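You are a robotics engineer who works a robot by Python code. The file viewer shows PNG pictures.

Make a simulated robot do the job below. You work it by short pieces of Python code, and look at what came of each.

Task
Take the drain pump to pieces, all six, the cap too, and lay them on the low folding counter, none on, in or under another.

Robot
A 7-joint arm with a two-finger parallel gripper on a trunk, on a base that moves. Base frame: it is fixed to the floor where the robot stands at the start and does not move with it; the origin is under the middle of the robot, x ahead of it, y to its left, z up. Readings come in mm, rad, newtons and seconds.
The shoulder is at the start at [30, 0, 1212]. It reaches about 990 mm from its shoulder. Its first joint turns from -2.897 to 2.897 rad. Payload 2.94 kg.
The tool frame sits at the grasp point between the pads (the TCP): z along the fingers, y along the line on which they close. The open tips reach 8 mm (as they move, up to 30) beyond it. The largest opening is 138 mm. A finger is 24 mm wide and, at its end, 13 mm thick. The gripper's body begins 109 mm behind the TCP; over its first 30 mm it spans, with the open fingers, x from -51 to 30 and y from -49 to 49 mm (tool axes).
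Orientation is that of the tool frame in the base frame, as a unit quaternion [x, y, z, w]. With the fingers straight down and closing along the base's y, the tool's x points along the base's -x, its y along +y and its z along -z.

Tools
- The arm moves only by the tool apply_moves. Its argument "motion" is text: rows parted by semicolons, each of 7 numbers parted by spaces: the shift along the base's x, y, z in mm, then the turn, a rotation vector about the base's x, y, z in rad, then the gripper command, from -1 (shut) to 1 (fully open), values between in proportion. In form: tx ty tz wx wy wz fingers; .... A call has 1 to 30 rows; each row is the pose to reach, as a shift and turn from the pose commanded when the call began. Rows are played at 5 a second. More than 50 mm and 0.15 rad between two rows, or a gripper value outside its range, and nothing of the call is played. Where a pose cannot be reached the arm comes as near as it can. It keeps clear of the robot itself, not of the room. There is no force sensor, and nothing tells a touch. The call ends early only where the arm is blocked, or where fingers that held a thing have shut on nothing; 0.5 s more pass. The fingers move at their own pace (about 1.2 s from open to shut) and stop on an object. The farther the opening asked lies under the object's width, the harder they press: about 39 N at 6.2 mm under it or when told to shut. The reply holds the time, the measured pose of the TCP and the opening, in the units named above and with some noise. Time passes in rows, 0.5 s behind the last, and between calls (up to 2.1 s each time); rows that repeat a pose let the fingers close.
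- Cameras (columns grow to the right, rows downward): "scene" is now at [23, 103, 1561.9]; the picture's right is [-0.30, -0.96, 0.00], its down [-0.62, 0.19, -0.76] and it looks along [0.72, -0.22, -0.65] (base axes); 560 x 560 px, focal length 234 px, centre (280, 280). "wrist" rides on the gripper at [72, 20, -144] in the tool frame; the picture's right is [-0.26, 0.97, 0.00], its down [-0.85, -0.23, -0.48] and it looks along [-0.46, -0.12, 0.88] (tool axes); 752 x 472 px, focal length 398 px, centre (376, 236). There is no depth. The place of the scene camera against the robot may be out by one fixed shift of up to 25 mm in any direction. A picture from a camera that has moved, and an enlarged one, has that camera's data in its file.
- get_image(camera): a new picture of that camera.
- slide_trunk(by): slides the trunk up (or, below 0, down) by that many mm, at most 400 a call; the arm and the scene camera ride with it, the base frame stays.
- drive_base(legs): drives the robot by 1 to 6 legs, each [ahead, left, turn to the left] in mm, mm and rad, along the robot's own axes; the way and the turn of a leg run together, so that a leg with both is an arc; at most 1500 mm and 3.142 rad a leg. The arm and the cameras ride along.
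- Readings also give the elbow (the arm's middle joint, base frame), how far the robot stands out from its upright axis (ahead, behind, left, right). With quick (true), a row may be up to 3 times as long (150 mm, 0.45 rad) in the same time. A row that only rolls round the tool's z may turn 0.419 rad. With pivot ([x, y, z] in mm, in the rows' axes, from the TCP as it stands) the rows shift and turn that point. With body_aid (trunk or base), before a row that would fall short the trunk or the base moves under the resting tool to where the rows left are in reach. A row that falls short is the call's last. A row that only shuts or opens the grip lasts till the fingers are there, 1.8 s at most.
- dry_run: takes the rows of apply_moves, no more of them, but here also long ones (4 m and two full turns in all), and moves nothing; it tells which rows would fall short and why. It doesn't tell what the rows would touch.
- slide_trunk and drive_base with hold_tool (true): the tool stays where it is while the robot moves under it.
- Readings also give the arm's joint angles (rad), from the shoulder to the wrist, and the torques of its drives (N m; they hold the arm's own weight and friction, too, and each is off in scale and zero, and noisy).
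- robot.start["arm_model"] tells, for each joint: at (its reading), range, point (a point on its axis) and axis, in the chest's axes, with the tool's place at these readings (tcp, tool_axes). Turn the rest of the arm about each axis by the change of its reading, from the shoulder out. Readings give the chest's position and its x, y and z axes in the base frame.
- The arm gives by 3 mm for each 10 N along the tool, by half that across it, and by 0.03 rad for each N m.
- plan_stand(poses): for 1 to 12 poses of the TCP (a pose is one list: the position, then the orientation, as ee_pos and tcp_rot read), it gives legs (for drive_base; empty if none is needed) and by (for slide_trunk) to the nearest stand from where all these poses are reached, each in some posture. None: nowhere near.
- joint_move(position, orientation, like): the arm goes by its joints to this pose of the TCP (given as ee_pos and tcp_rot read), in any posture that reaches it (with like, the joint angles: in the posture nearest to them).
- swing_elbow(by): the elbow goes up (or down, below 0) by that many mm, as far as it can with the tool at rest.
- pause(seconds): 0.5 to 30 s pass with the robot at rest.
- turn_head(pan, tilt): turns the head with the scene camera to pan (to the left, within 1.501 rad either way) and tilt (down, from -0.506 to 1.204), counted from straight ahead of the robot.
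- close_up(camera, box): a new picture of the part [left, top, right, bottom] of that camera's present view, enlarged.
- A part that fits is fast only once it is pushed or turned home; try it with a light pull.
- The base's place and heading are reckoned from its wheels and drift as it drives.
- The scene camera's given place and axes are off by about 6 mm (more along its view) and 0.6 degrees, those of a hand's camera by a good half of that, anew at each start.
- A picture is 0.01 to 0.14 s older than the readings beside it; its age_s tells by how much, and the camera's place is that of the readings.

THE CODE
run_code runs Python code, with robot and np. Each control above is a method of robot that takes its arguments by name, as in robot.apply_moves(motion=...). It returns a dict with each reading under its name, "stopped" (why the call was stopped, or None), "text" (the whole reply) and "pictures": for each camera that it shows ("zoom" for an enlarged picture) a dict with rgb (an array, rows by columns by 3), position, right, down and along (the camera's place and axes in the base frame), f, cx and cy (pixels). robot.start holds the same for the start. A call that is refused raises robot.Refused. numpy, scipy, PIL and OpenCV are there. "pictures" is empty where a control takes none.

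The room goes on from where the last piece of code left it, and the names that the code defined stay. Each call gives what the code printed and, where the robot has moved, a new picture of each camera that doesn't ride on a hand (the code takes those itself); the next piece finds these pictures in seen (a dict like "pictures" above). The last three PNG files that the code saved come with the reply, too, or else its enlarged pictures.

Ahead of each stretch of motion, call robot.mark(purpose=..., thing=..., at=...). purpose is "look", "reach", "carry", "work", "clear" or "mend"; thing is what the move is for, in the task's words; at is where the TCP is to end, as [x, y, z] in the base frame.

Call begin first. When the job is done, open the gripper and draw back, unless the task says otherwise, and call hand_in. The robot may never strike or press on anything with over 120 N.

Request:
begin()

```text
The code runs in /workdir/runs/start0.
time_s: 0.0
ee_pos: [370.6, 221.7, 1152.4]
tcp_rot: [0.0, 1.0, 0.0, 0.0]
width: 138.1
joint angles: [-0.527, 0.14, 0.056, 1.936, -0.009, 1.066, 0.586]
joint torques: [0.58, -11.14, 0.81, -10.12, 0.07, 0.21, -0.01]
elbow: [100.2, 42.8, 1563.9]
trunk travel left (down, up): [-432.0, 22.0]
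robot x, y, heading: [4.4, -0.5, -0.004]
stands out: [422.0, 283.0, 315.0, 283.0]
chest position: [0.1, -0.3, 1211.1]
chest axes: [[1.0, 0.0, 0.0], [0.0, 1.0, 0.0], [0.0, 0.0, 1.0]]
head pan, tilt: [-0.3, 0.71]
at 0 s; pictures: scene
```

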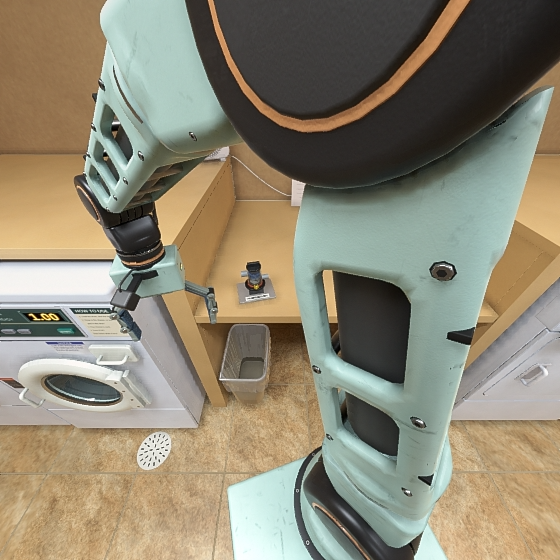

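```python
print(robot.start['text'])
print(robot.start.keys())
print(robot.start['arm_model'])
from PIL import Image
r=robot.close_up(camera='scene',box=[215,235,305,325])
z=r['pictures']['zoom']; print({k:v for k,v in z.items() if k!='rgb'}, z['rgb'].shape)
Image.fromarray(z['rgb']).save('z1.png')
r=robot.get_image(camera='wrist'); w=r['pictures']['wrist']; print({k:v for k,v in w.items() if k!='rgb'})
Image.fromarray(w['rgb']).save('w1.png')
r=robot.close_up(camera='scene',box=[170,130,370,330])
Image.fromarray(r['pictures']['zoom']['rgb']).save('z2.png')
```

```text
time_s: 0.0
ee_pos: [370.6, 221.7, 1152.4]
tcp_rot: [0.0, 1.0, 0.0, 0.0]
width: 138.1
joint angles: [-0.527, 0.14, 0.056, 1.936, -0.009, 1.066, 0.586]
joint torques: [0.58, -11.14, 0.81, -10.12, 0.07, 0.21, -0.01]
elbow: [100.2, 42.8, 1563.9]
trunk travel left (down, up): [-432.0, 22.0]
robot x, y, heading: [4.4, -0.5, -0.004]
stands out: [422.0, 283.0, 315.0, 283.0]
chest position: [0.1, -0.3, 1211.1]
chest axes: [[1.0, 0.0, 0.0], [0.0, 1.0, 0.0], [0.0, 0.0, 1.0]]
head pan, tilt: [-0.3, 0.71]
dict_keys(['stopped', 'text', 'time_s', 'ee_pos', 'tcp_rot', 'width', 'joint angles', 'joint torques', 'elbow', 'trunk travel left (down, up)', 'robot x, y, heading', 'stands out', 'chest position', 'chest axes', 'head pan, tilt', 'pictures', 'arm_model'])
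{'at': [-0.52709, 0.13998, 0.05568, 1.93522, -0.00873, 1.06657, 0.58643], 'range': [[-2.86234, 2.86234], [-1.46608, 2.05949], [-2.56563, 2.56563], [0.03491, 2.56563], [-2.86234, 2.86234], [-2.00713, 2.00713], [-3.00197, 3.00197]], 'point': [[30.0, 0.0, -140.0], [30.0, 0.0, 0.0], [43.0, 7.6, 106.9], [101.7, 43.9, 351.7], [197.3, 107.1, 327.6], [370.8, 222.4, 212.6], [370.8, 222.4, 142.6]], 'axis': [[0.0, 0.0, -1.0], [-0.503, 0.8643, 0.0], [0.1205, 0.0701, 0.9902], [-0.5498, 0.8352, 0.0078], [0.7293, 0.4846, -0.4831], [-0.5534, 0.8329, 0.0001], [0.0, 0.0001, -1.0]], 'slides': [False, False, False, False, False, False, False], 'tcp': [370.8, 222.4, -59.4], 'tool_axes': [[-1.0, 0.0, 0.0], [0.0, 1.0, 0.0001], [0.0, 0.0001, -1.0]]}
{'position': array([  23. ,  103. , 1561.9]), 'right': array([-0.2963, -0.9551,  0.    ]), 'down': array([-0.6232,  0.1933, -0.7578]), 'along': array([ 0.7238, -0.2245, -0.6525]), 'f': 1454.7, 'cx': 404.4, 'cy': 280.0, 'age_s': 0.076} (560, 560, 3)
{'position': array([ 296.2,  242.4, 1297.1]), 'right': array([2.623e-01, 9.650e-01, 1.000e-04]), 'down': array([ 0.8494, -0.2309,  0.4746]), 'along': array([ 0.458 , -0.1244, -0.8802]), 'f': 397.5, 'cx': 376.0, 'cy': 236.0, 'age_s': 0.078}
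at 0 s; pictures: z1.png, w1.png, z2.png
```

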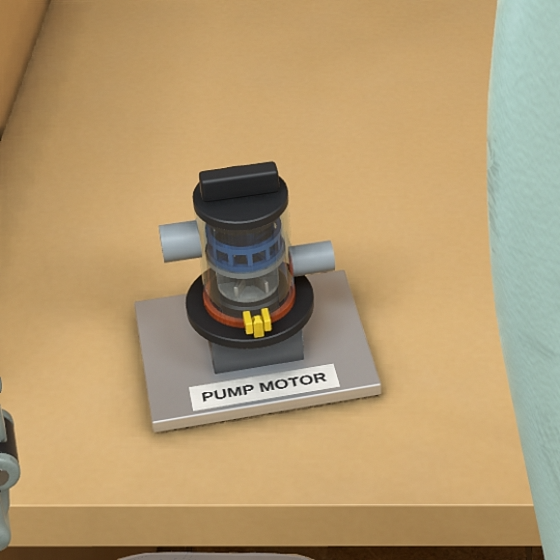

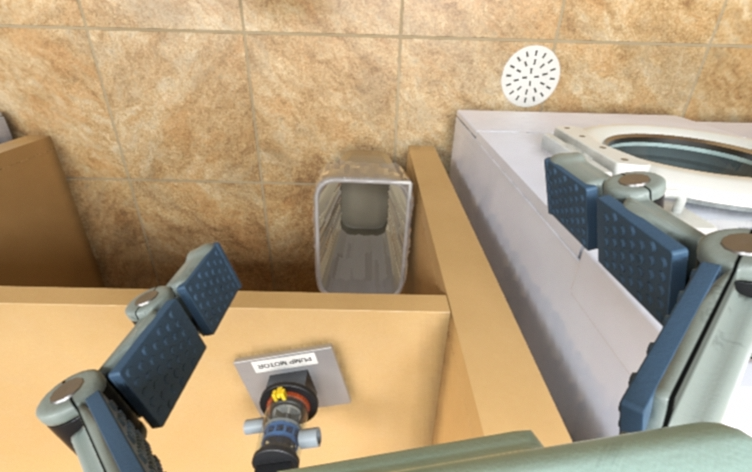

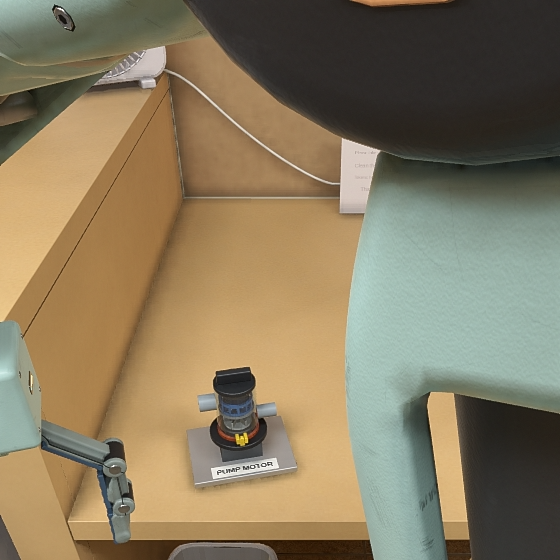

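```python
def zoom(cam,box,name):
    r=robot.close_up(camera=cam,box=box); z=r['pictures']['zoom']
    im=Image.fromarray(z['rgb']); im.save(name); return z
zs=zoom('scene',[232,255,280,303],'z1.png')
zw=zoom('wrist',[225,340,357,472],'z2.png')
zn=zoom('scene',[280,170,320,210],'z3.png')
print(zs['rgb'].shape,zw['rgb'].shape)
for z in (zs,zw): print({k:v for k,v in z.items() if k!='rgb'})
```

```text
(560, 560, 3) (472, 752, 3)
{'position': array([  23. ,  103. , 1561.9]), 'right': array([-0.2963, -0.9551,  0.    ]), 'down': array([-0.6232,  0.1933, -0.7578]), 'along': array([ 0.7238, -0.2245, -0.6525]), 'f': 2727.7, 'cx': 560.0, 'cy': 291.7, 'age_s': 0.076}
{'position': array([ 296.2,  242.4, 1297.1]), 'right': array([2.623e-01, 9.650e-01, 1.000e-04]), 'down': array([ 0.8494, -0.2309,  0.4746]), 'along': array([ 0.458 , -0.1244, -0.8802]), 'f': 1421.3, 'cx': 679.9, 'cy': -371.9, 'age_s': 0.078}
at 0 s; pictures: z1.png, z2.png, z3.png
```

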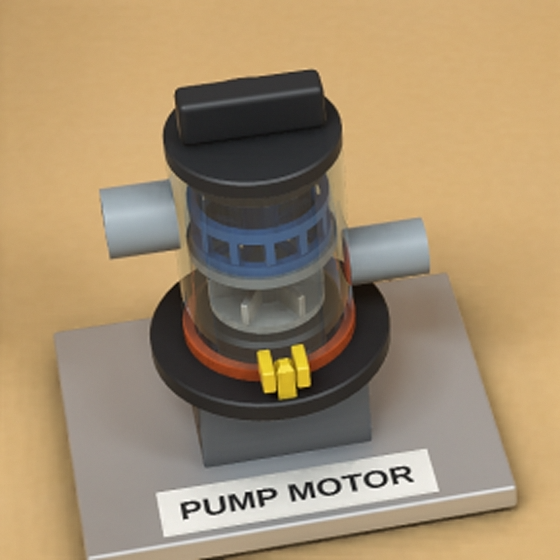

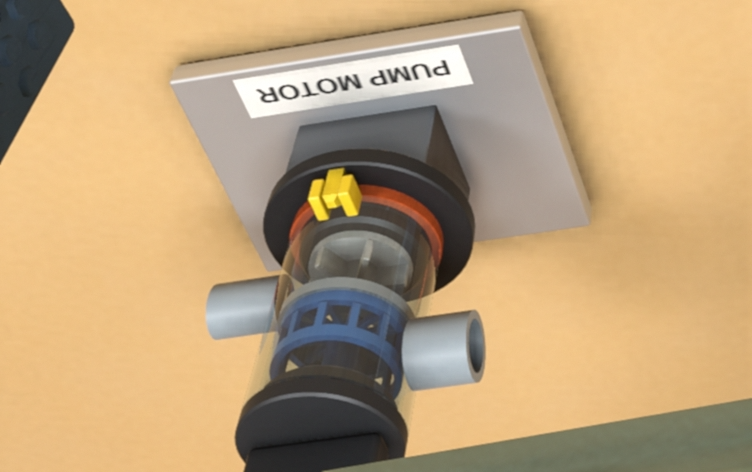

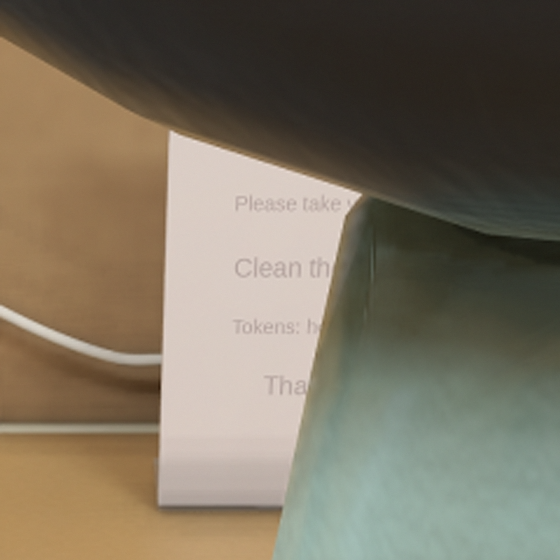

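```python
def ray(p,u,v):
    d=np.array(p['along'])+np.array(p['right'])*(u-p['cx'])/p['f']+np.array(p['down'])*(v-p['cy'])/p['f']
    return np.array(p['position'],float), d/np.linalg.norm(d)
def tri(*obs):
    A=np.zeros((3,3));b=np.zeros(3);R=[]
    for p,u,v in obs:
        o,d=ray(p,u,v);M=np.eye(3)-np.outer(d,d);A+=M;b+=M@o;R.append((o,M))
    x=np.linalg.solve(A,b)
    return x.round(1),[round(float(np.linalg.norm(M@(x-o))),1) for o,M in R]
def onz(p,u,v,z):
    o,d=ray(p,u,v);return (o+d*(z-o[2])/d[2]).round(1)
def proj(p,X):
    d=np.array(X,float)-p['position'];a=d@p['along']
    return np.stack([p['cx']+p['f']*(d@p['right'])/a,p['cy']+p['f']*(d@p['down'])/a],-1)
for n,a,b in [('lab bl',(165,536),(462,45)),('lab tl',(156,492),(472,83)),('lab tr',(429,450),(250,118)),('lab br',(439,490),(233,80)),('plate nr',(516,486),(171,81)),('plate fl',(55,333),(590,224)),('motor nl',(205,466),(436,106)),('motor nr',(371,440),(301,126)),('yellow post top',(286,364),(335,193)),('portL',(105,223),(476,346)),('portR',(426,246),(211,312)),('bar nl bottom',(181,144),(385,434)),('bar nr bottom',(326,124),(248,449))]:
    print(n,tri((zs,*a),(zw,*b)))
s0=robot.start['pictures']['scene']
print(tri((s0,195,316),(w,448,311)))
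```

```text
lab bl (array([699.9,  38.4, 862.6]), [9.5, 9.5])
lab tl (array([718. ,  37.4, 866.8]), [9.7, 9.7])
lab tr (array([713.3, -62.2, 864.6]), [8.8, 8.8])
lab br (array([689.4, -59.2, 866.8]), [9.4, 9.4])
plate nr (array([685.4, -86.6, 864.4]), [9.5, 9.5])
plate fl (array([831.1,  55.4, 852.3]), [9.2, 9.2])
motor nl (array([728. ,  17.5, 865.1]), [9.4, 9.4])
motor nr (array([724.7, -43.4, 864. ]), [9.2, 9.2])
yellow post top (array([719.6, -14.3, 911.7]), [10.7, 10.7])
portL (array([767. ,  35.5, 953.2]), [8.9, 8.9])
portR (array([747.3, -73.6, 931.5]), [8.7, 8.7])
bar nl bottom (array([762.4,   6.4, 985.3]), [8.4, 8.4])
bar nr bottom (array([752.4, -42.3, 989.6]), [8.9, 8.9])
(array([659.5, 241.3, 881.5]), [11.3, 11.3])
at 0 s; pictures: none, as the robot has not moved
```

```python
print('washer corner floor',onz(w,457,111,0),onz(s0,200,428,0))
print('side wall foot',onz(w,408,147,0),onz(w,436,147,0),onz(s0,225,405,0))
print('right wall foot',onz(w,50,137,0),onz(s0,455,405,0))
print('bin rim',tri((s0,219,379),(w,411,182)),tri((s0,266,380),(w,317,180)))
print('counter edge',onz(w,448,311,850),onz(w,0,302,850),onz(s0,195,316,850),onz(s0,298,316,850),onz(s0,497,316,850))
print('back',onz(s0,236,200,850),onz(s0,292,206,850))
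print('base corner',onz(s0,228,487,250),onz(s0,228,487,300))
print(robot.plan_stand(poses=[[760,-15,1100,0,1,0,0],[760,-15,900,0,1,0,0],[720,-400,860,0,1,0,0],[820,-400,860,0,1,0,0]])['text'])
zoom('scene',[380,150,560,400],'z1.png')
zoom('wrist',[0,250,300,472],'z2.png')
zoom('scene',[237,258,276,297],'z3.png')
```

```text
washer corner floor [604.1 424.9   0. ] [617.1 412.9   0. ]
side wall foot [676.1 249.    0. ] [700.4 338.3   0. ] [702.8 255.9   0. ]
right wall foot [ 336.9 -872.6    0. ] [  272.3 -1131.6     0. ]
bin rim (array([624.1, 229.2, 463.2]), [7.7, 7.7]) (array([595.8,   5.7, 369.9]), [8.5, 8.5])
counter edge [672.7 246.3 850. ] [ 492.  -357.6  850. ] [703.8 244.1 850. ] [ 583.  -145.3  850. ] [ 349.6 -897.7  850. ]
back [1820.5  -97.8  850. ] [1585.8 -474.4  850. ]
base corner [258.9 260.7 250. ] [249.9 254.7 300. ]
legs: [[300.0, -150.0, 0.0]]
by: 0.0
at 0 s; pictures: scene, z1.png, z2.png, z3.png
```

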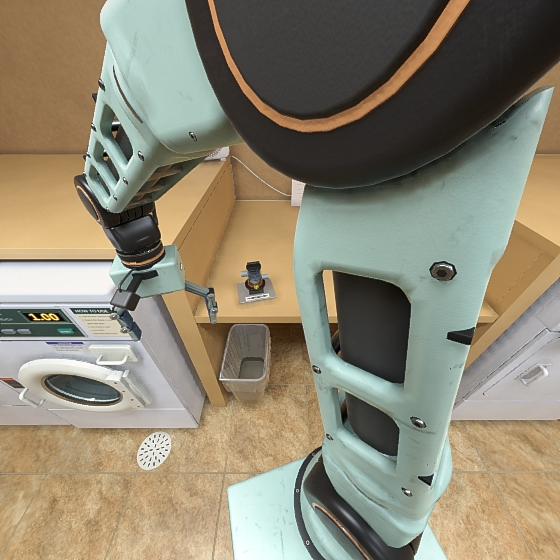

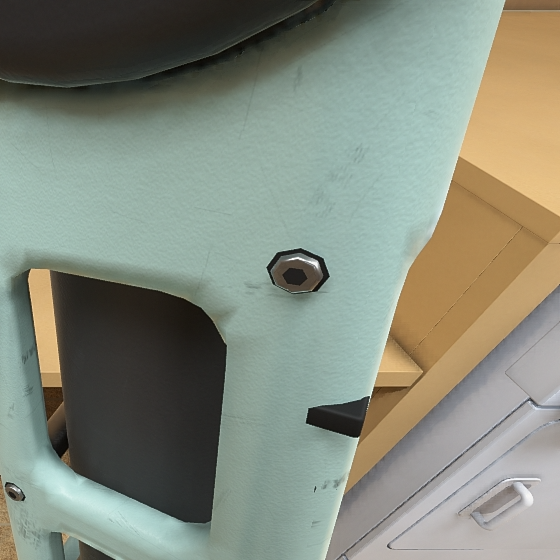

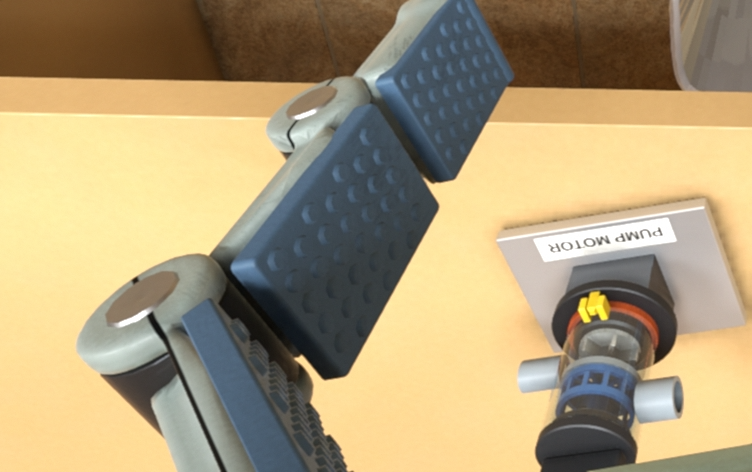

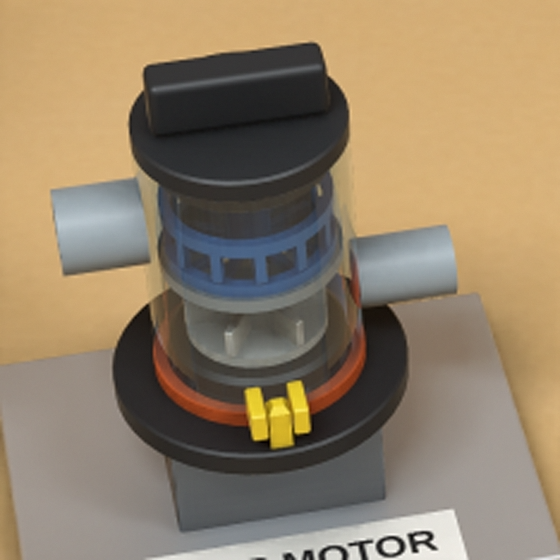

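```python
robot.mark(purpose='reach',thing='drain pump cap',at=[617,110,1152])
r=robot.drive_base(legs=[[193,31,-0.287]])
print(r['text'])
def pic(cam,name=None):
    r=robot.get_image(camera=cam);p=r['pictures'][cam]
    if name: Image.fromarray(p['rgb']).save(name)
    return p
w2=pic('wrist','w1.png')
print({k:v for k,v in w2.items() if k!='rgb'})
```

```text
time_s: 1.8
ee_pos: [613.9, 110.2, 1152.9]
tcp_rot: [0.143, 0.99, 0.0, 0.0]
width: 138.1
joint angles: [-0.527, 0.14, 0.056, 1.936, -0.009, 1.066, 0.586]
joint torques: [0.14, -11.46, 0.46, -9.99, 0.04, 0.17, -0.07]
elbow: [304.8, 16.8, 1564.6]
trunk travel left (down, up): [-432.0, 22.0]
robot x, y, heading: [198.8, 1.8, -0.292]
stands out: [422.0, 283.0, 315.0, 283.0]
chest position: [193.3, 1.4, 1212.1]
chest axes: [[0.9593, -0.2825, -0.0003], [0.2825, 0.9593, 0.0001], [0.0002, -0.0001, 1.0]]
head pan, tilt: [-0.3, 0.71]
{'position': array([ 547. ,  150.9, 1298.5]), 'right': array([ 5.239e-01,  8.518e-01, -1.000e-04]), 'down': array([ 0.7492, -0.4607,  0.4759]), 'along': array([ 0.4053, -0.2493, -0.8795]), 'f': 397.5, 'cx': 376.0, 'cy': 236.0, 'age_s': 0.079}
at 2 s; pictures: scene, w1.png
```

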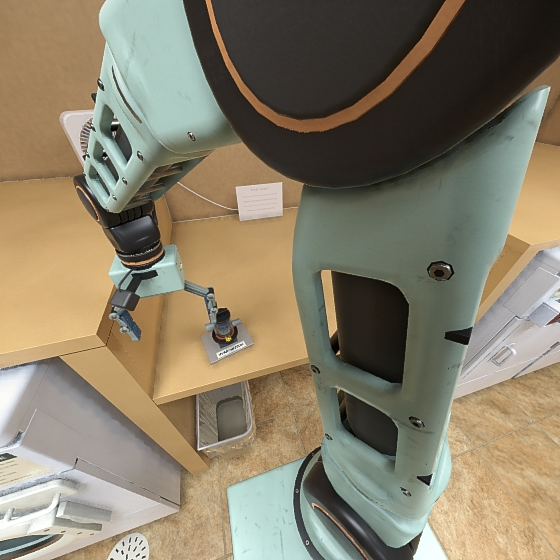

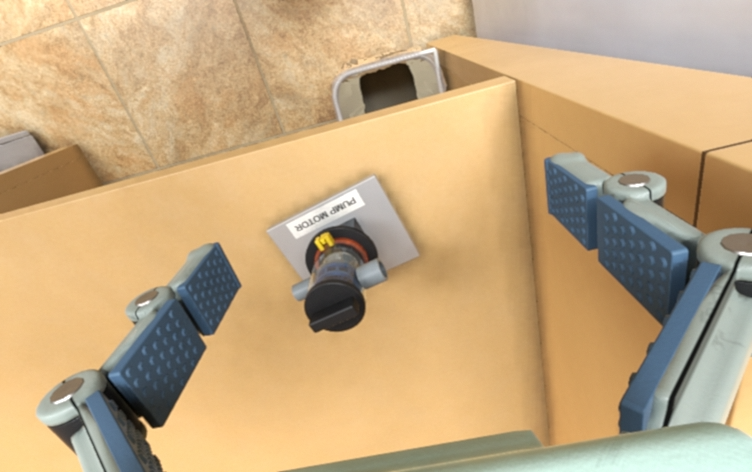

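```python
zw2=zoom('wrist',[215,170,485,340],'z1.png')
zs2=zoom('scene',[195,300,261,366],'z2.png')
zn=zoom('scene',[230,172,290,232],'z3.png')
for z in (zw2,zs2): print({k:v for k,v in z.items() if k!='rgb'})
```

```text
{'position': array([ 547. ,  150.9, 1298.5]), 'right': array([ 5.239e-01,  8.518e-01, -1.000e-04]), 'down': array([ 0.7492, -0.4607,  0.4759]), 'along': array([ 0.4053, -0.2493, -0.8795]), 'f': 1103.6, 'cx': 448.2, 'cy': 183.2, 'age_s': 0.079}
{'position': array([ 245.8,   94.7, 1561.9]), 'right': array([-0.554 , -0.8325,  0.    ]), 'down': array([-0.5434,  0.3616, -0.7576]), 'along': array([ 0.6307, -0.4197, -0.6527]), 'f': 1983.7, 'cx': 721.2, 'cy': -169.7, 'age_s': 0.077}
at 2 s; pictures: z1.png, z2.png, z3.png
```

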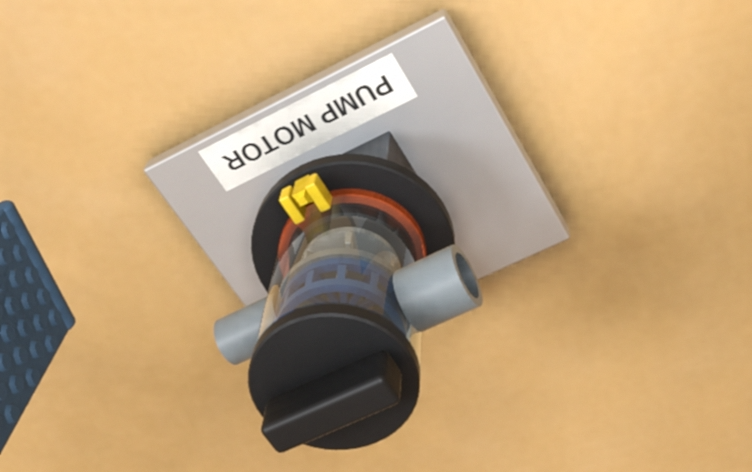

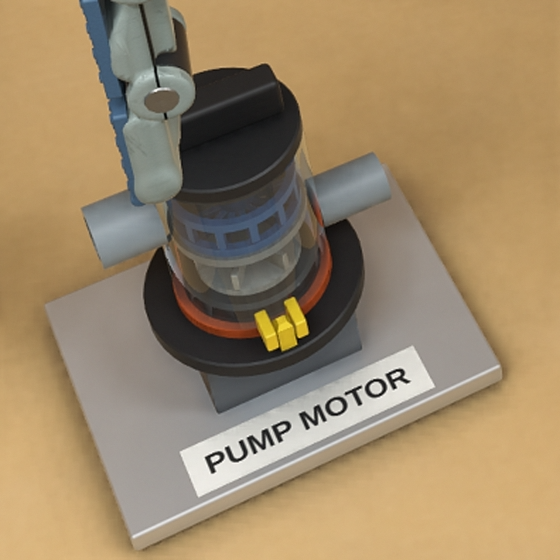

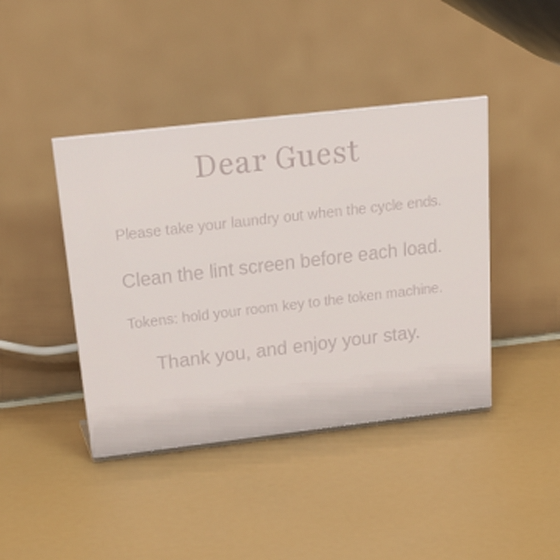

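```python
for n,a,b,c in [('lab bl',(462,45),(392,53),(198,496)),('lab tl',(472,83),(417,95),(179,453)),('lab tr',(250,118),(226,191),(414,346)),('lab br',(233,80),(198,151),(436,386)),('plate nr',(171,81),(145,170),(501,365)),('plate fl',(590,224),(569,237),(45,305)),('plate nl',(521,27),(444,16),(132,539)),('motor nl',(436,106),(390,132),(219,412)),('portL',(476,346),(468,275),(94,236))]:
    print(n,tri((zw,*a),(zw2,*b)),tri((zs2,*c),(zw2,*b)))
print('bar nl bottom',tri((zw,385,434),(zw2,386,352)))
print('counter corner',tri((w,448,311),(w2,516,81)))
for z in (985,990,995,1000):
    print(z,[onz(zw2,*p,z) for p in [(249,380),(419,380),(335,449),(335,314)]])
for z in (1000,1005,1010):
    print(z,[onz(zw2,*p,z) for p in [(262,429),(277,452),(392,402),(379,375)]])
```

```text
lab bl (array([680.8,  43.8, 869.3]), [2.3, 2.3]) (array([673.4,  43.6, 902.8]), [7.0, 7.0])
lab tl (array([702.1,  41.6, 869.3]), [1.4, 1.4]) (array([693.4,  42.5, 903.2]), [7.0, 7.0])
lab tr (array([696.7, -55.1, 869.7]), [1.5, 1.5]) (array([695.6, -55.2, 887.5]), [7.8, 7.8])
lab br (array([674.4, -53.1, 869.9]), [1.7, 1.7]) (array([673.6, -53.4, 888.7]), [8.0, 8.0])
plate nr (array([670.2, -79.8, 867.6]), [1.7, 1.7]) (array([670.6, -80.5, 884.1]), [8.1, 8.1])
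plate fl (array([799. ,  62.6, 867.1]), [1.7, 1.7]) (array([781.8,  62.2, 905.6]), [8.0, 8.0])
plate nl (array([678.6,  70.1, 868.4]), [1.9, 1.9]) (array([669.5,  69.6, 905.8]), [6.3, 6.3])
motor nl (array([710.7,  22.5, 869.2]), [1.6, 1.6]) (array([703.6,  23.1, 898.9]), [7.6, 7.6])
portL (array([737.1,  43.9, 964.5]), [1.4, 1.4]) (array([730.4,  42.7, 988.5]), [9.0, 9.0])
bar nl bottom (array([730.6,  16.1, 997.2]), [2.5, 2.5])
counter corner (array([671.6, 246.9, 851.8]), [0.7, 0.7])
985 [array([722.3, -40.5, 985. ]), array([754.1,  11.2, 985. ]), array([765.1, -32.6, 985. ]), array([714.7,   1.9, 985. ])]
990 [array([719.5, -37.5, 990. ]), array([750.8,  13.5, 990. ]), array([761.6, -29.6, 990. ]), array([712.1,   4.2, 990. ])]
995 [array([716.7, -34.4, 995. ]), array([747.5,  15.7, 995. ]), array([758.1, -26.7, 995. ]), array([709.4,   6.6, 995. ])]
1000 [array([ 713.9,  -31.4, 1000. ]), array([ 744.2,   17.9, 1000. ]), array([ 754.6,  -23.8, 1000. ]), array([ 706.7,    9. , 1000. ])]
1000 [array([ 733.7,  -40.4, 1000. ]), array([ 745. ,  -42.1, 1000. ]), array([ 747.4,    4.9, 1000. ]), array([ 735.3,    7.5, 1000. ])]
1005 [array([ 730.6,  -37.2, 1005. ]), array([ 741.7,  -38.8, 1005. ]), array([ 744.1,    7.3, 1005. ]), array([ 732.2,    9.9, 1005. ])]
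1010 [array([ 727.4,  -34. , 1010. ]), array([ 738.4,  -35.6, 1010. ]), array([ 740.7,    9.8, 1010. ]), array([ 729. ,   12.3, 1010. ])]
at 2 s; pictures: none, as the robot has not moved
```

```python
from scipy.spatial.transform import Rotation as Rot
from scipy.interpolate import PchipInterpolator
R0=Rot.from_quat([0,1,0,0])
def Ryaw(a): return Rot.from_rotvec([0,0,a])*R0
def g(wd): return float(np.clip(wd/69.05-1,-1,1))
S=dict(p=np.array(r['ee_pos'],float),R=Rot.from_quat(r['tcp_rot']),w=138.1,last=r)
def yawof(R): 
    m=(R*R0.inv()).as_matrix(); return np.arctan2(m[1,0],m[0,0])
def show(r):
    R=Rot.from_quat(r['tcp_rot'])
    print('t',r['time_s'],'pos',r['ee_pos'],'yaw %.3f'%yawof(R),'zax',R.as_matrix()[:,2].round(3),'w',r['width'],'stopped',r['stopped'])
    print('  q',r['joint angles'],'tau',r['joint torques'],'cmd',S['p'].round(1),'%.3f'%yawof(S['R']))
def rowstr(rows):
    return '; '.join(' '.join('%.4f'%v for v in [*(p-S['p']),*((R*S['R'].inv()).as_rotvec()),g(wd)]) for p,R,wd in rows)
def play(rows,**kw):
    r=robot.apply_moves(motion=rowstr(rows),**kw)
    S['last']=r
    if r['stopped']:
        print(r['text'])
        S.update(p=np.array(r['ee_pos'],float),R=Rot.from_quat(r['tcp_rot']),w=rows[-1][2])
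    else: S.update(p=np.array(rows[-1][0],float),R=rows[-1][1],w=rows[-1][2])
    show(r); return r
def seg(p1=None,R1=None,w1=None,start=None,v=40,a=0.13,n=None,ease=True):
    p0,Ra,w0=start if start else (S['p'],S['R'],S['w'])
    p1=p0 if p1 is None else np.array(p1,float); R1=Ra if R1 is None else R1; w1=w0 if w1 is None else w1
    rv=(R1*Ra.inv()).as_rotvec(); k=1.3 if ease else 1
    if n is None: n=max(1,int(np.ceil(k*max(np.linalg.norm(p1-p0)/v,np.linalg.norm(rv)/a))))
    out=[]
    for i in range(1,n+1):
        t=i/n; s=(0.4*t+0.6*(3*t*t-2*t**3)) if ease else t
        out.append((p0+(p1-p0)*s,Rot.from_rotvec(rv*s)*Ra,w0+(w1-w0)*t))
    return out
rows=seg([733.5,-11,1080],Ryaw(-1.625),44,a=0.145)
print(robot.dry_run(motion=rowstr(rows))['text'])
robot.mark(purpose='reach',thing='drain pump cap',at=[733.5,-11,1028])
r=play(rows)
print(r['pictures'].keys())
w3=pic('wrist','w1.png')
print({k:v for k,v in w3.items() if k!='rgb'})
```

```text
every row is in reach
t 4.7 pos [733.3, -10.1, 1079.3] yaw -1.625 zax [ 0.  0. -1.] w 44.4 stopped None
  q [-0.44, 0.494, -0.218, 1.665, 0.124, 0.997, 1.518] tau [0.06, -16.84, -0.21, -9.77, -0.03, 0.05, -0.08] cmd [ 733.5  -11.  1080. ] -1.625
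dict_keys([])
{'position': array([ 754.6,   60.7, 1224.5]), 'right': array([ 9.496e-01, -3.135e-01, -6.000e-04]), 'down': array([-0.2754, -0.8353,  0.4758]), 'along': array([-0.1496, -0.4517, -0.8796]), 'f': 397.5, 'cx': 376.0, 'cy': 236.0, 'age_s': 0.098}
at 5 s; pictures: scene, w1.png
```

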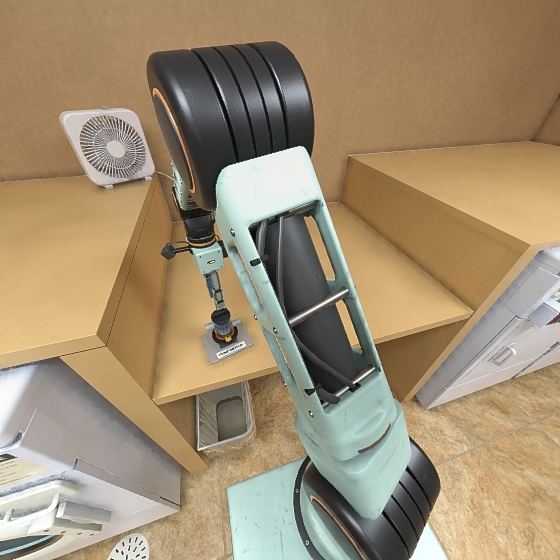

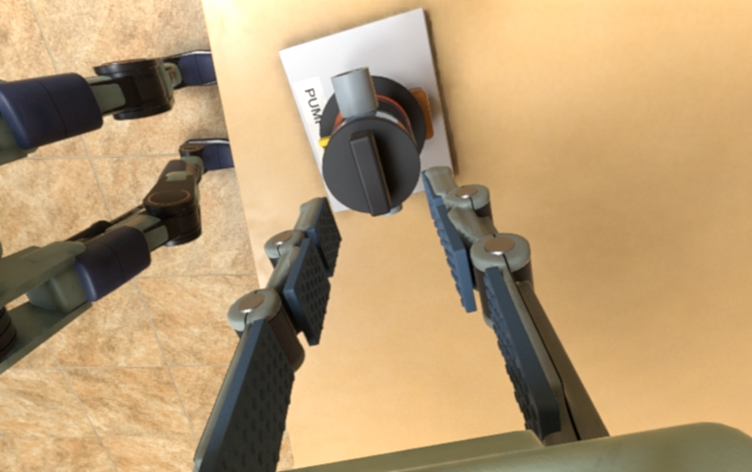

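```python
zw3=zoom('wrist',[240,55,510,225],'z1.png')
zs3=zoom('scene',[180,270,270,360],'z2.png')
print({k:v for k,v in zw3.items() if k!='rgb'})
```

```text
{'position': array([ 754.6,   60.7, 1224.5]), 'right': array([ 9.496e-01, -3.135e-01, -6.000e-04]), 'down': array([-0.2754, -0.8353,  0.4758]), 'along': array([-0.1496, -0.4517, -0.8796]), 'f': 1103.6, 'cx': 378.8, 'cy': 502.5, 'age_s': 0.098}
at 5 s; pictures: z1.png, z2.png
```

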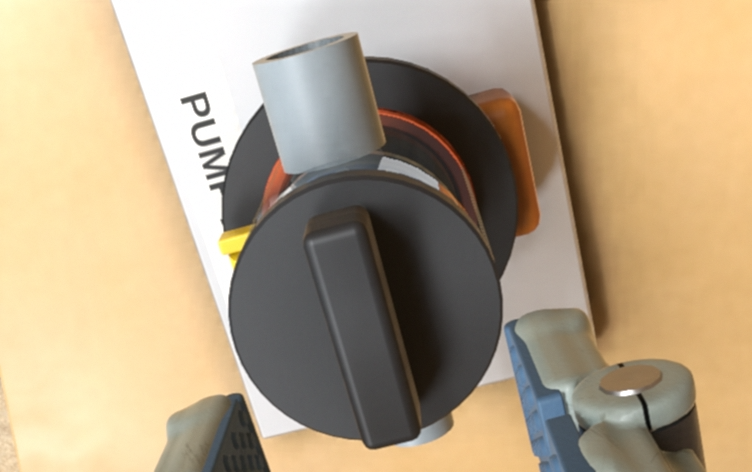

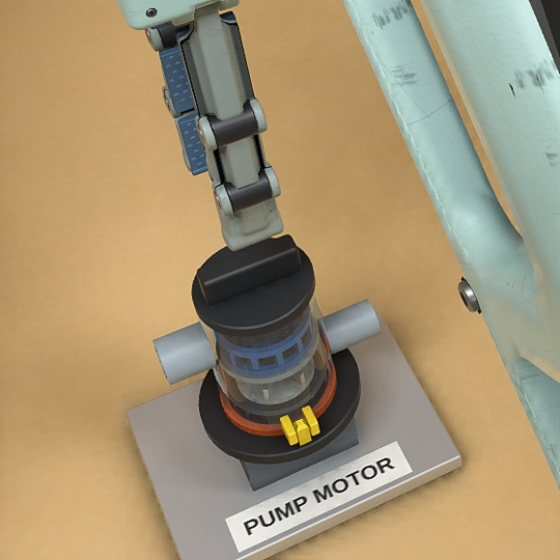

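```python
for n,a,b in [('plate nl',(zw2,444,16),(w3,280,51)),('plate fl',(zw2,569,237),(w3,422,9)),('plate nr',(zw2,145,170),(zw3,265,436)),('lab tl',(zw2,417,95),(w3,318,76)),('portL',(zw2,468,275),(zw3,305,48)),('bar nl bottom',(zw2,386,352),(zw3,307,217)),('bar fl bottom',(zw2,401,374),(zw3,365,205)),('bar fr top',(zw2,277,452),(zw3,421,437)),('bar nr top',(zw2,262,429),(zw3,366,450))]:
    print(n,tri(a,b))
from scipy.optimize import least_squares
def circ(p,pts,z):
    P=np.array([ (lambda o,d:(o+d*(z-o[2])/d[2]))(*ray(p,*q))[:2] for q in pts])
    A=np.c_[2*P,np.ones(len(P))];s=np.linalg.lstsq(A,(P**2).sum(1),rcond=None)[0];c=s[:2];rr=np.sqrt(s[2]+c@c)
    return c.round(1),round(2*rr,1),round(float(np.std(np.linalg.norm(P-c,axis=1))),2)
for z in (990,995,1000):
    print(z,circ(zw2,[(249,380),(419,380),(335,449),(335,314)],z),circ(zw3,[(229,312),(502,305),(360,177),(350,439),(460,403),(270,400)],z))
def totool(p,rd):
    R=Rot.from_quat(rd['tcp_rot']).as_matrix();t=np.array(rd['ee_pos'])
    q=dict(p);q['position']=R.T@(p['position']-t)
    for k in('right','down','along'): q[k]=R.T@p[k]
    return q
t3=totool(zw3,r); print(t3['position'])
def onplane(p,u,v,ax,val):
    o,d=ray(p,u,v);return (o+d*(val-o[ax])/d[ax]).round(1)
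print(onplane(t3,504,323,0,12),onplane(t3,241,393,0,12))
print(onplane(t3,504,323,0,11),onplane(t3,241,393,0,11))
t0=totool(w,robot.start)
print(onplane(t0,545,158,0,12),onplane(t0,218,243,0,12),onplane(t0,548,211,0,-12),onplane(t0,241,286,0,-12))
zw3b=zoom('wrist',[260,150,560,338],'z1.png')
```

```text
plate nl (array([675.6,  67. , 873.6]), [2.4, 2.4])
plate fl (array([791.2,  60.3, 877.4]), [3.1, 3.1])
plate nr (array([666.9, -78.5, 877.3]), [1.8, 1.8])
lab tl (array([698. ,  40.2, 877.6]), [2.2, 2.2])
portL (array([732. ,  42.6, 971.6]), [2.4, 2.4])
bar nl bottom (array([ 724.6,   15.6, 1005.8]), [1.8, 1.8])
bar fl bottom (array([ 736.1,   13.8, 1003.8]), [1.9, 1.9])
bar fr top (array([ 732.9,  -31.9, 1018.3]), [1.4, 1.4])
bar nr top (array([ 721.6,  -30.1, 1019.5]), [1.9, 1.9])
990 (array([736.7, -12.9]), np.float64(60.0), 0.03) (array([726.7, -14.2]), np.float64(60.3), 0.11)
995 (array([733.6, -10.3]), np.float64(59.0), 0.03) (array([727.3, -12.6]), np.float64(59.0), 0.11)
1000 (array([730.5,  -7.6]), np.float64(58.0), 0.03) (array([727.9, -11. ]), np.float64(57.7), 0.11)
[  71.84181884   17.46662722 -145.2       ]
[12.  21.2 18.1] [ 12.  -21.5  16.9]
[11.  21.2 20.8] [ 11.  -22.2  19.6]
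[12.  72.   6.1] [ 12.  -66.    2.9] [-12.   72.    7.1] [-12.  -66.7   4.3]
at 5 s; pictures: z1.png
```

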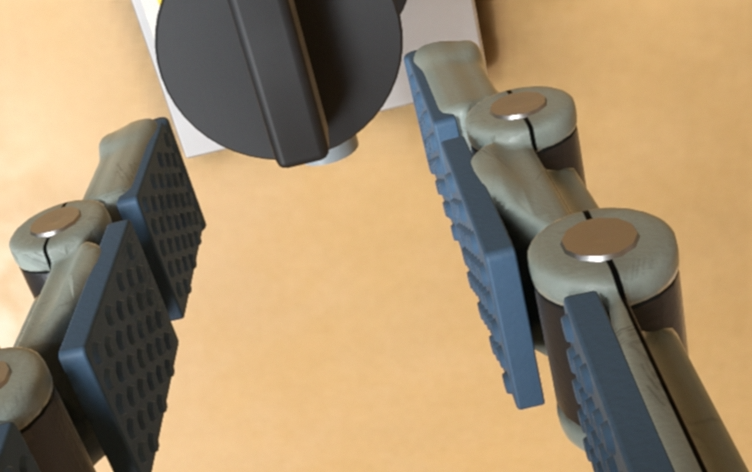

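```python
from PIL import ImageDraw
def crop(p,box,name,k=6,pts=None,grid=10):
    im=Image.fromarray(p['rgb']).crop(box).resize(((box[2]-box[0])*k,(box[3]-box[1])*k),Image.BICUBIC)
    d=ImageDraw.Draw(im)
    for x in range((box[0]//grid+1)*grid,box[2],grid):
        d.line([((x-box[0])*k,0),((x-box[0])*k,8)],fill='red'); d.text(((x-box[0])*k+2,8),str(x),fill='red')
    for y in range((box[1]//grid+1)*grid,box[3],grid):
        d.line([(0,(y-box[1])*k),(8,(y-box[1])*k)],fill='red'); d.text((10,(y-box[1])*k-4),str(y),fill='red')
    for u,v in (pts if pts is not None else []):
        x,y=(u-box[0])*k,(v-box[1])*k; d.ellipse([x-2,y-2,x+2,y+2],fill='lime')
    im.save(name)
crop(w2,[100,230,260,435],'z1.png',4,[(218,243),(241,286),(210,335),(175,285),(206,347),(160,428)])
crop(w2,[530,140,700,335],'z2.png',4,[(545,158),(548,211),(591,250),(590,187)])
```

```text
at 5 s; pictures: z1.png, z2.png
```

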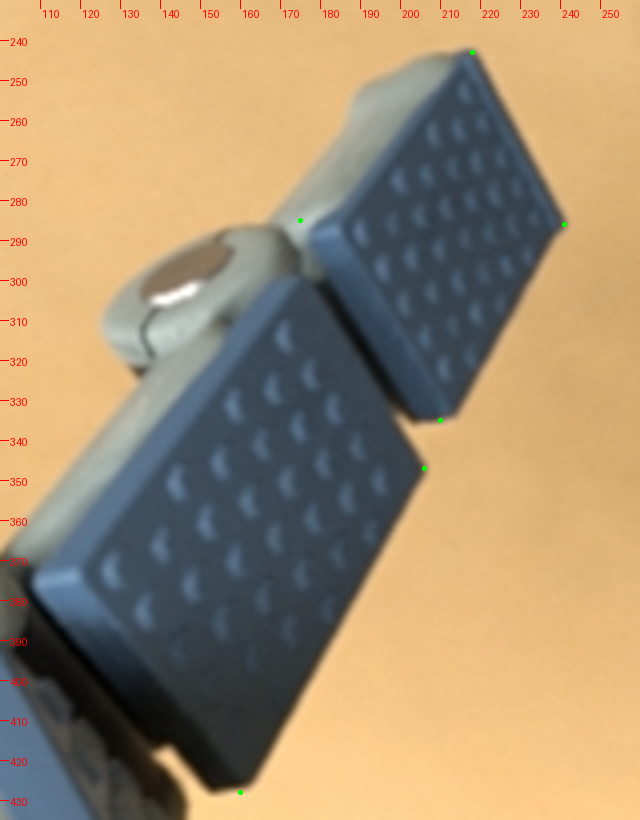

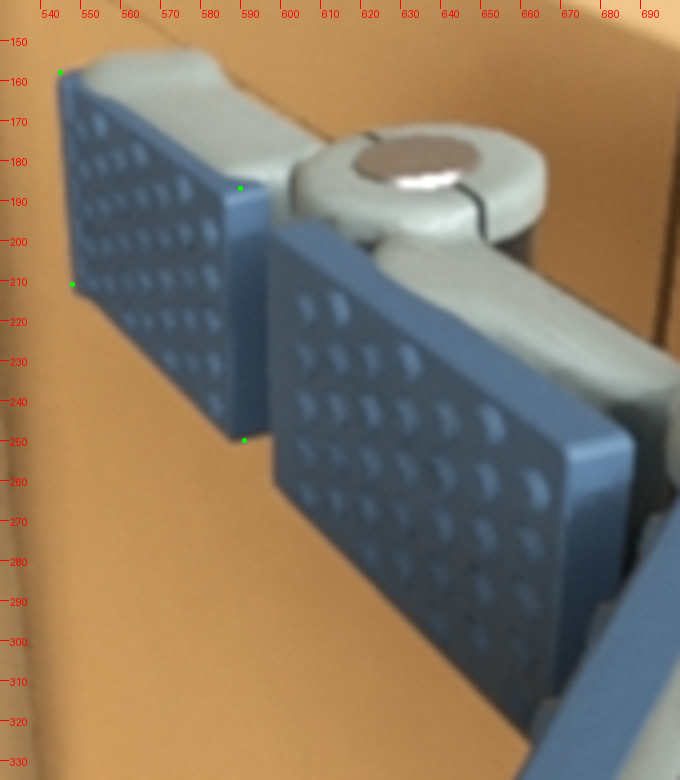

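```python
def camR(p): 
    M=np.stack([p['right'],p['down'],p['along']],1); U,_,V=np.linalg.svd(M); return U@V
Rm0=R0.as_matrix().T@camR(w)   # nominal camera axes in tool
tm0=np.array([72,20,-144.])
def tag(p,pos): p['ee']=np.array(pos,float); p['Rt']=camR(p)@Rm0.T; return p
for p in (w,zw): tag(p,[370.8,222,1152])
for p in (w2,zw2): tag(p,[613.9,110.2,1152.9])
for p in (w3,zw3,zw3b): tag(p,[733.4,-10.6,1079.7])
PT={'lab bl':[(zw,462,45),(zw2,392,53),(zs,165,536),(zs2,198,496)],
'lab tl':[(zw,472,83),(zw2,417,95),(w3,318,76),(zs,156,492),(zs2,179,453)],
'lab tr':[(zw,250,118),(zw2,226,191),(zs,429,450),(zs2,414,346)],
'lab br':[(zw,233,80),(zw2,198,151),(zs,439,490),(zs2,436,386)],
'plate nr':[(zw,171,81),(zw2,145,170),(zw3,265,436),(zs,516,486),(zs2,501,365)],
'plate fl':[(zw,590,224),(zw2,569,237),(w3,422,9),(zs,55,333),(zs2,45,305)],
'plate nl':[(zw,521,27),(zw2,444,16),(w3,280,51),(zs2,132,539)],
'portL':[(zw,476,346),(zw2,468,275),(zw3,305,48),(zs,105,223),(zs2,94,236)],
'bar nl bot':[(zw,385,434),(zw2,386,352),(zw3,307,217),(zs,181,144),(zs3,207,306)],
'bar fr top':[(zw2,277,452),(zw3,421,437),(zs,318,70),(zs3,289,234)],
'bar nr top':[(zw2,262,429),(zw3,366,450)],
'corner':[(w,448,311),(w2,516,81)]}
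OLD=[id(x) for x in (w,zw,zs)]
FING=[(w2,219,242.5,1,-69.05,0,0),(w2,241.5,286,-1,-69.05,0,0),(w2,184,286,1,-69.05,0,1),(w2,214,334,-1,-69.05,0,1),
(w2,544.3,158.5,1,69.05,0,0),(w2,548,212.5,-1,69.05,0,0),(w2,586,189,1,69.05,0,1),(w2,587.5,250,-1,69.05,0,1),
(zw3b,169,118,1,-22.2,1,0),(zw3b,206,225,-1,-22.2,1,0),(zw3b,133,200,1,-22.2,1,1),(zw3b,184,316,-1,-22.2,1,1),(zw3b,405,53,1,22.2,1,0),(zw3b,429,122,1,22.2,1,1)]
def fixc(p,x):
    q=dict(p)
    if 'ee' in p:
        M=p['Rt']@Rm0@Rot.from_rotvec(x[3:6]).as_matrix(); o=p['ee']+p['Rt']@(tm0+x[:3])
    else:
        M=camR(p)@Rot.from_rotvec(x[9:12]).as_matrix(); o=p['position']+camR(p)@x[6:9]
    if id(p) in OLD:
        Q=Rot.from_rotvec([0,0,x[14]]).as_matrix(); M=Q@M;o=Q@o+[x[12],x[13],0]
    q.update(position=o,right=M[:,0],down=M[:,1],along=M[:,2]);return q
def res(x):
    out=[x[:3]/3.5,x[3:6]/0.006,x[6:9]/15,x[9:12]/0.01,x[12:14]/4,[x[14]/0.006,(x[15]-12)/.5,(x[16]-8)/1,x[19]/0.7]]
    for i,(n,ob) in enumerate(PT.items()):
        X=x[20+3*i:23+3*i]
        for p,u,v in ob:
            q=fixc(p,x);dist=np.linalg.norm(X-q['position']);out.append((proj(q,X)-[u,v])/(p['f']*0.6/dist+0.7))
    for p,u,v,sx,y,k,up in FING:
        X=p['ee']+p['Rt']@np.array([sx*x[15],y+np.sign(y)*x[19],x[16+k]-up*x[18]]);out.append((proj(fixc(p,x),X)-[u,v])/(p['f']/400*1.0))
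    return np.concatenate(out)
def fit():
    x0=np.r_[np.zeros(15),12,8,22,30,0,np.concatenate([tri(*ob)[0] for ob in PT.values()])]
    s=least_squares(res,x0,x_scale='jac');x=s.x
    sd=np.sqrt(np.diag(np.linalg.inv(s.jac.T@s.jac)))
    np.set_printoptions(suppress=True,precision=4,linewidth=150)
    print('cost',2*s.cost,len(s.fun)-len(x));print(x[:20]);print(sd[:20])
    for i,n in enumerate(PT): print(n,x[20+3*i:23+3*i].round(1),sd[20+3*i:23+3*i].round(1))
    return x
X=fit()
F=lambda p:fixc(p,X)
for z in (990,995,1000,1005):
    print(z,circ(F(zw2),[(249,380),(419,380),(335,449),(335,314)],z),circ(F(zw3),[(229,312),(502,305),(360,177),(350,439),(460,403),(270,400)],z))
```

```text
cost 67.92326288773599 88
[ 1.9789 -1.1758  1.2015  0.0021 -0.0027  0.0043 -0.5194 16.5954 14.2191 -0.0058 -0.0039 -0.0046  4.6623 -1.4595 -0.0027 11.7653  7.8034 28.8867
 33.1304  0.7978]
[0.5014 0.37   1.1818 0.0026 0.0019 0.0017 3.5818 3.465  2.5214 0.004  0.0041 0.0034 0.9274 2.3622 0.0033 0.1269 0.9616 1.1055 0.4239 0.2483]
lab bl [678.1  41.7 873.3] [1.3 0.7 2.6]
lab tl [698.3  40.5 874.6] [0.8 0.6 2.2]
lab tr [692.5 -54.7 873.9] [1.3 1.  2.6]
lab br [670.8 -52.8 874.6] [1.2 1.  2.6]
plate nr [666.7 -78.8 872.5] [0.7 0.7 2.2]
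plate fl [792.3  60.3 872.8] [1.2 0.7 2.5]
plate nl [676.2  67.9 872. ] [0.8 0.7 2.2]
portL [732.8  42.  967.7] [0.6 0.5 1.8]
bar nl bot [ 725.3   15.3 1000.1] [0.6 0.5 1.7]
bar fr top [ 733.4  -32.7 1013.6] [0.7 0.7 1.8]
bar nr top [ 721.9  -30.9 1014.8] [0.6 1.  2. ]
corner [668.8 241.9 859.2] [2.1 1.4 4.4]
990 (array([734.2, -13.5]), np.float64(59.3), 0.0) (array([728.3, -11.1]), np.float64(59.7), 0.11)
995 (array([731.2, -10.8]), np.float64(58.3), 0.0) (array([728.9,  -9.5]), np.float64(58.4), 0.11)
1000 (array([728.1,  -8.2]), np.float64(57.3), 0.0) (array([729.5,  -8. ]), np.float64(57.1), 0.11)
1005 (array([725.1,  -5.5]), np.float64(56.3), 0.0) (array([730.1,  -6.4]), np.float64(55.8), 0.1)
at 5 s; pictures: none, as the robot has not moved
```

```python
C=np.array([729.3,-8.5])
robot.mark(purpose='reach',thing='drain pump cap',at=[*C,1032])
rows=seg([*C,1032],None,34,n=3)
r=play(rows)
w4=tag(pic('wrist'),S['p']); zw4=tag(zoom('wrist',[240,110,510,280],'z1.png'),S['p'])
print(zw4['position'])
print(proj(F(zw4),[[*C,998.5],[*C,1014.5]]))
```

```text
t 5.7 pos [729.3, -8.3, 1031.2] yaw -1.625 zax [ 0.  0. -1.] w 33.9 stopped None
  q [-0.438, 0.553, -0.206, 1.724, 0.14, 0.881, 1.51] tau [0.5, -16.82, -0.44, -9.46, 0.08, 0.04, 0.01] cmd [ 729.3   -8.5 1032. ] -1.625
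[ 751.6   63.2 1176.6]
[[388.9666 256.7368]
 [389.4884 296.5511]]
at 6 s; pictures: scene, z1.png
```

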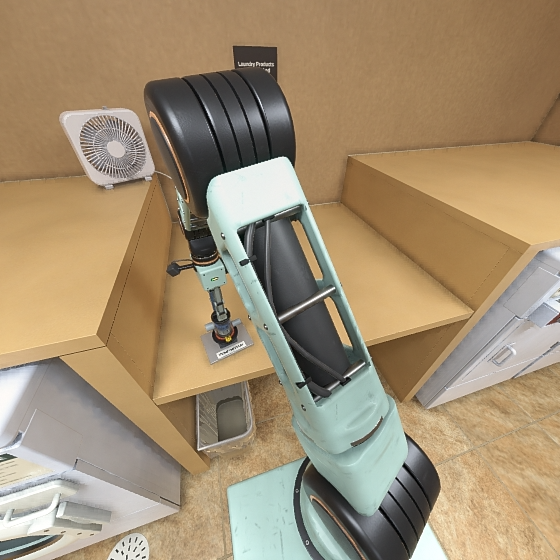

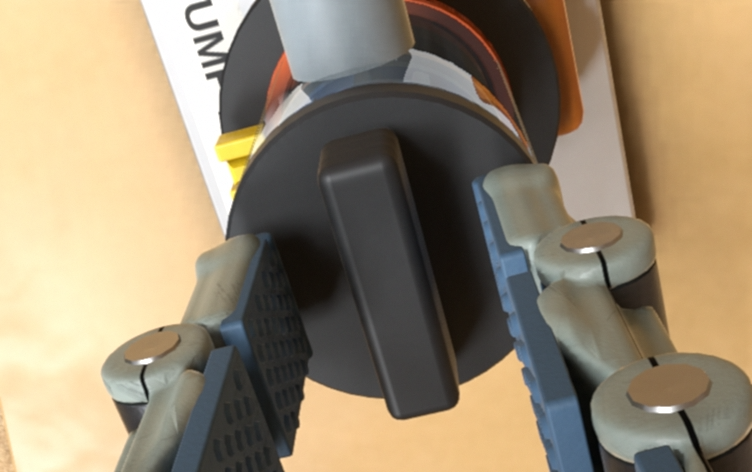

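```python
def grip(wd): return play([(S['p'],S['R'],wd)])
r=grip(0)
robot.mark(purpose='work',thing='drain pump cap',at=[*C,1032])
r=play(seg([*C,1032.3],Ryaw(-1.625+0.3),n=2,ease=False))
zw5=tag(zoom('wrist',[200,20,600,272],'z1.png'),S['p'])
zs5=zoom('scene',[180,280,270,370],'z2.png')
```

```text
t 6.4 pos [729.1, -8.3, 1031.1] yaw -1.626 zax [ 0.  0. -1.] w 13.1 stopped None
  q [-0.438, 0.553, -0.206, 1.724, 0.141, 0.881, 1.51] tau [0.32, -16.97, -0.84, -9.52, -0.01, 0.09, -0.06] cmd [ 729.3   -8.5 1032. ] -1.625
t 7.2 pos [728.6, -8.3, 1031.4] yaw -1.330 zax [-0.001 -0.002 -1.   ] w 13.1 stopped None
  q [-0.389, 0.548, -0.141, 1.724, 0.094, 0.878, 1.251] tau [0.23, -17.31, 0.17, -9.91, -0.07, 0.06, -0.24] cmd [ 729.3   -8.5 1032.3] -1.325
at 7 s; pictures: scene, z1.png, z2.png
```

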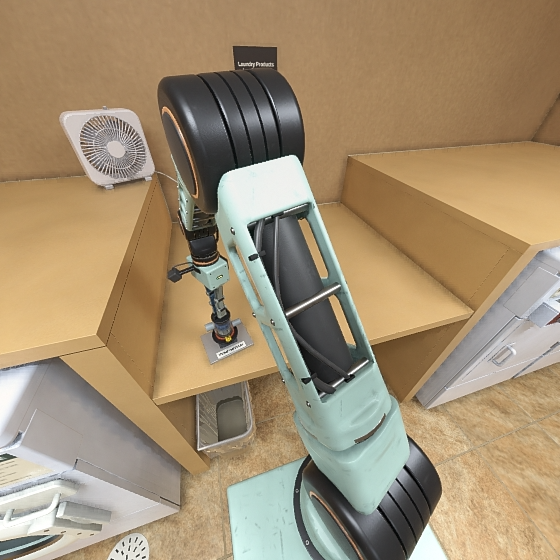

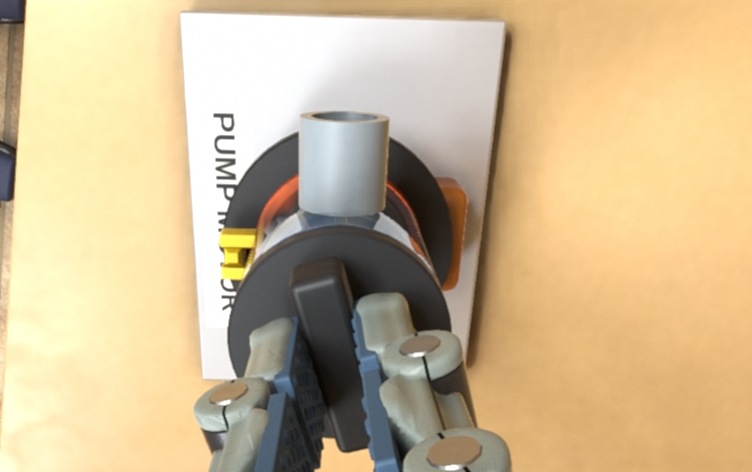

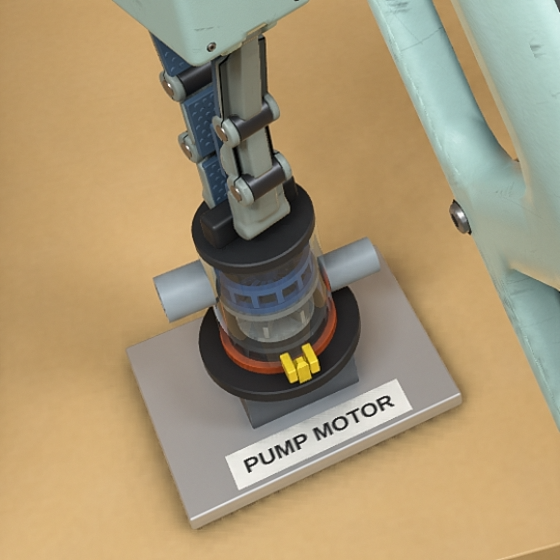

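```python
rows=seg([*C,1032.3],Ryaw(-1.625+1.75),n=6,ease=False)
rows+=seg([*C,1035.5],start=rows[-1],n=1)
r=play(rows)
zw6=tag(zoom('wrist',[200,20,600,272],'z1.png'),r['ee_pos'])
zs6=zoom('scene',[180,280,270,370],'z2.png')
```

```text
t 8.8 pos [728.8, -9.7, 1032.6] yaw 0.130 zax [-0.002 -0.004 -1.   ] w 13.1 stopped None
  q [-0.14, 0.546, 0.187, 1.73, -0.129, 0.88, -0.035] tau [-0.6, -19.66, 4.34, -11.15, 0.69, -0.77, -0.07] cmd [ 729.3   -8.5 1035.5] 0.125
at 9 s; pictures: scene, z1.png, z2.png
```

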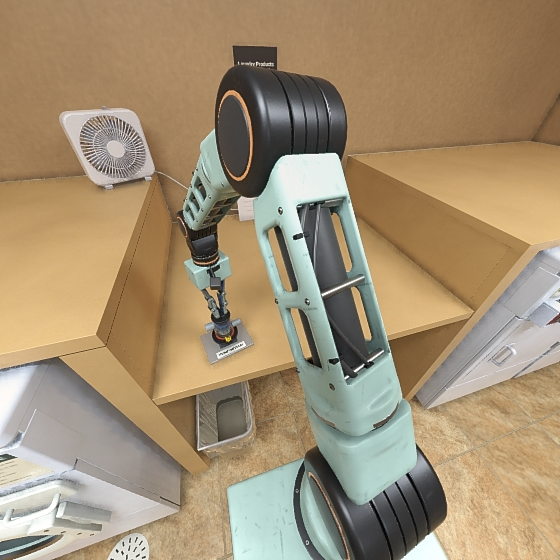

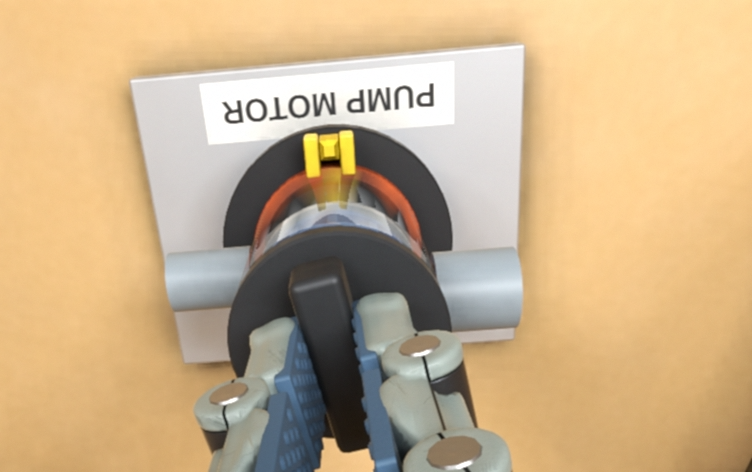

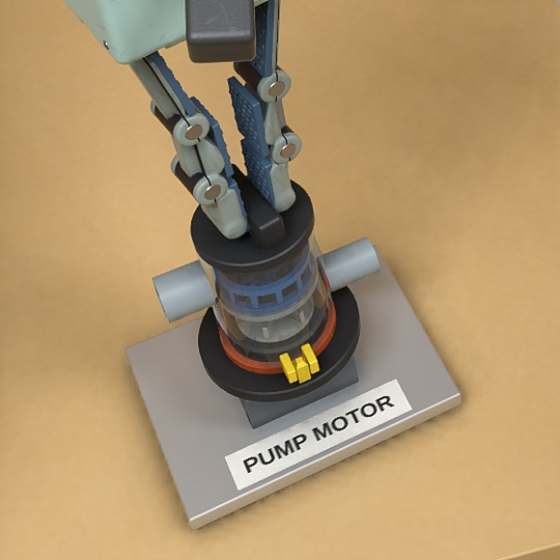

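```python
r=play(seg([729.1,-9,1036.3],Ryaw(-1.625+3.35),n=5,ease=False))
zs7=zoom('scene',[180,280,270,370],'z2.png')
zw7=tag(zoom('wrist',[200,20,600,272],'z1.png'),r['ee_pos'])
```

```text
t 10.2 pos [728.6, -8.0, 1035.0] yaw 1.729 zax [-0.001 -0.01  -1.   ] w 13.1 stopped None
  q [0.119, 0.597, 0.543, 1.726, -0.386, 0.925, -1.433] tau [-0.05, -16.69, 3.75, -9.03, 0.48, -0.02, -0.08] cmd [ 729.1   -9.  1036.3] 1.725
at 10 s; pictures: scene, z2.png, z1.png
```

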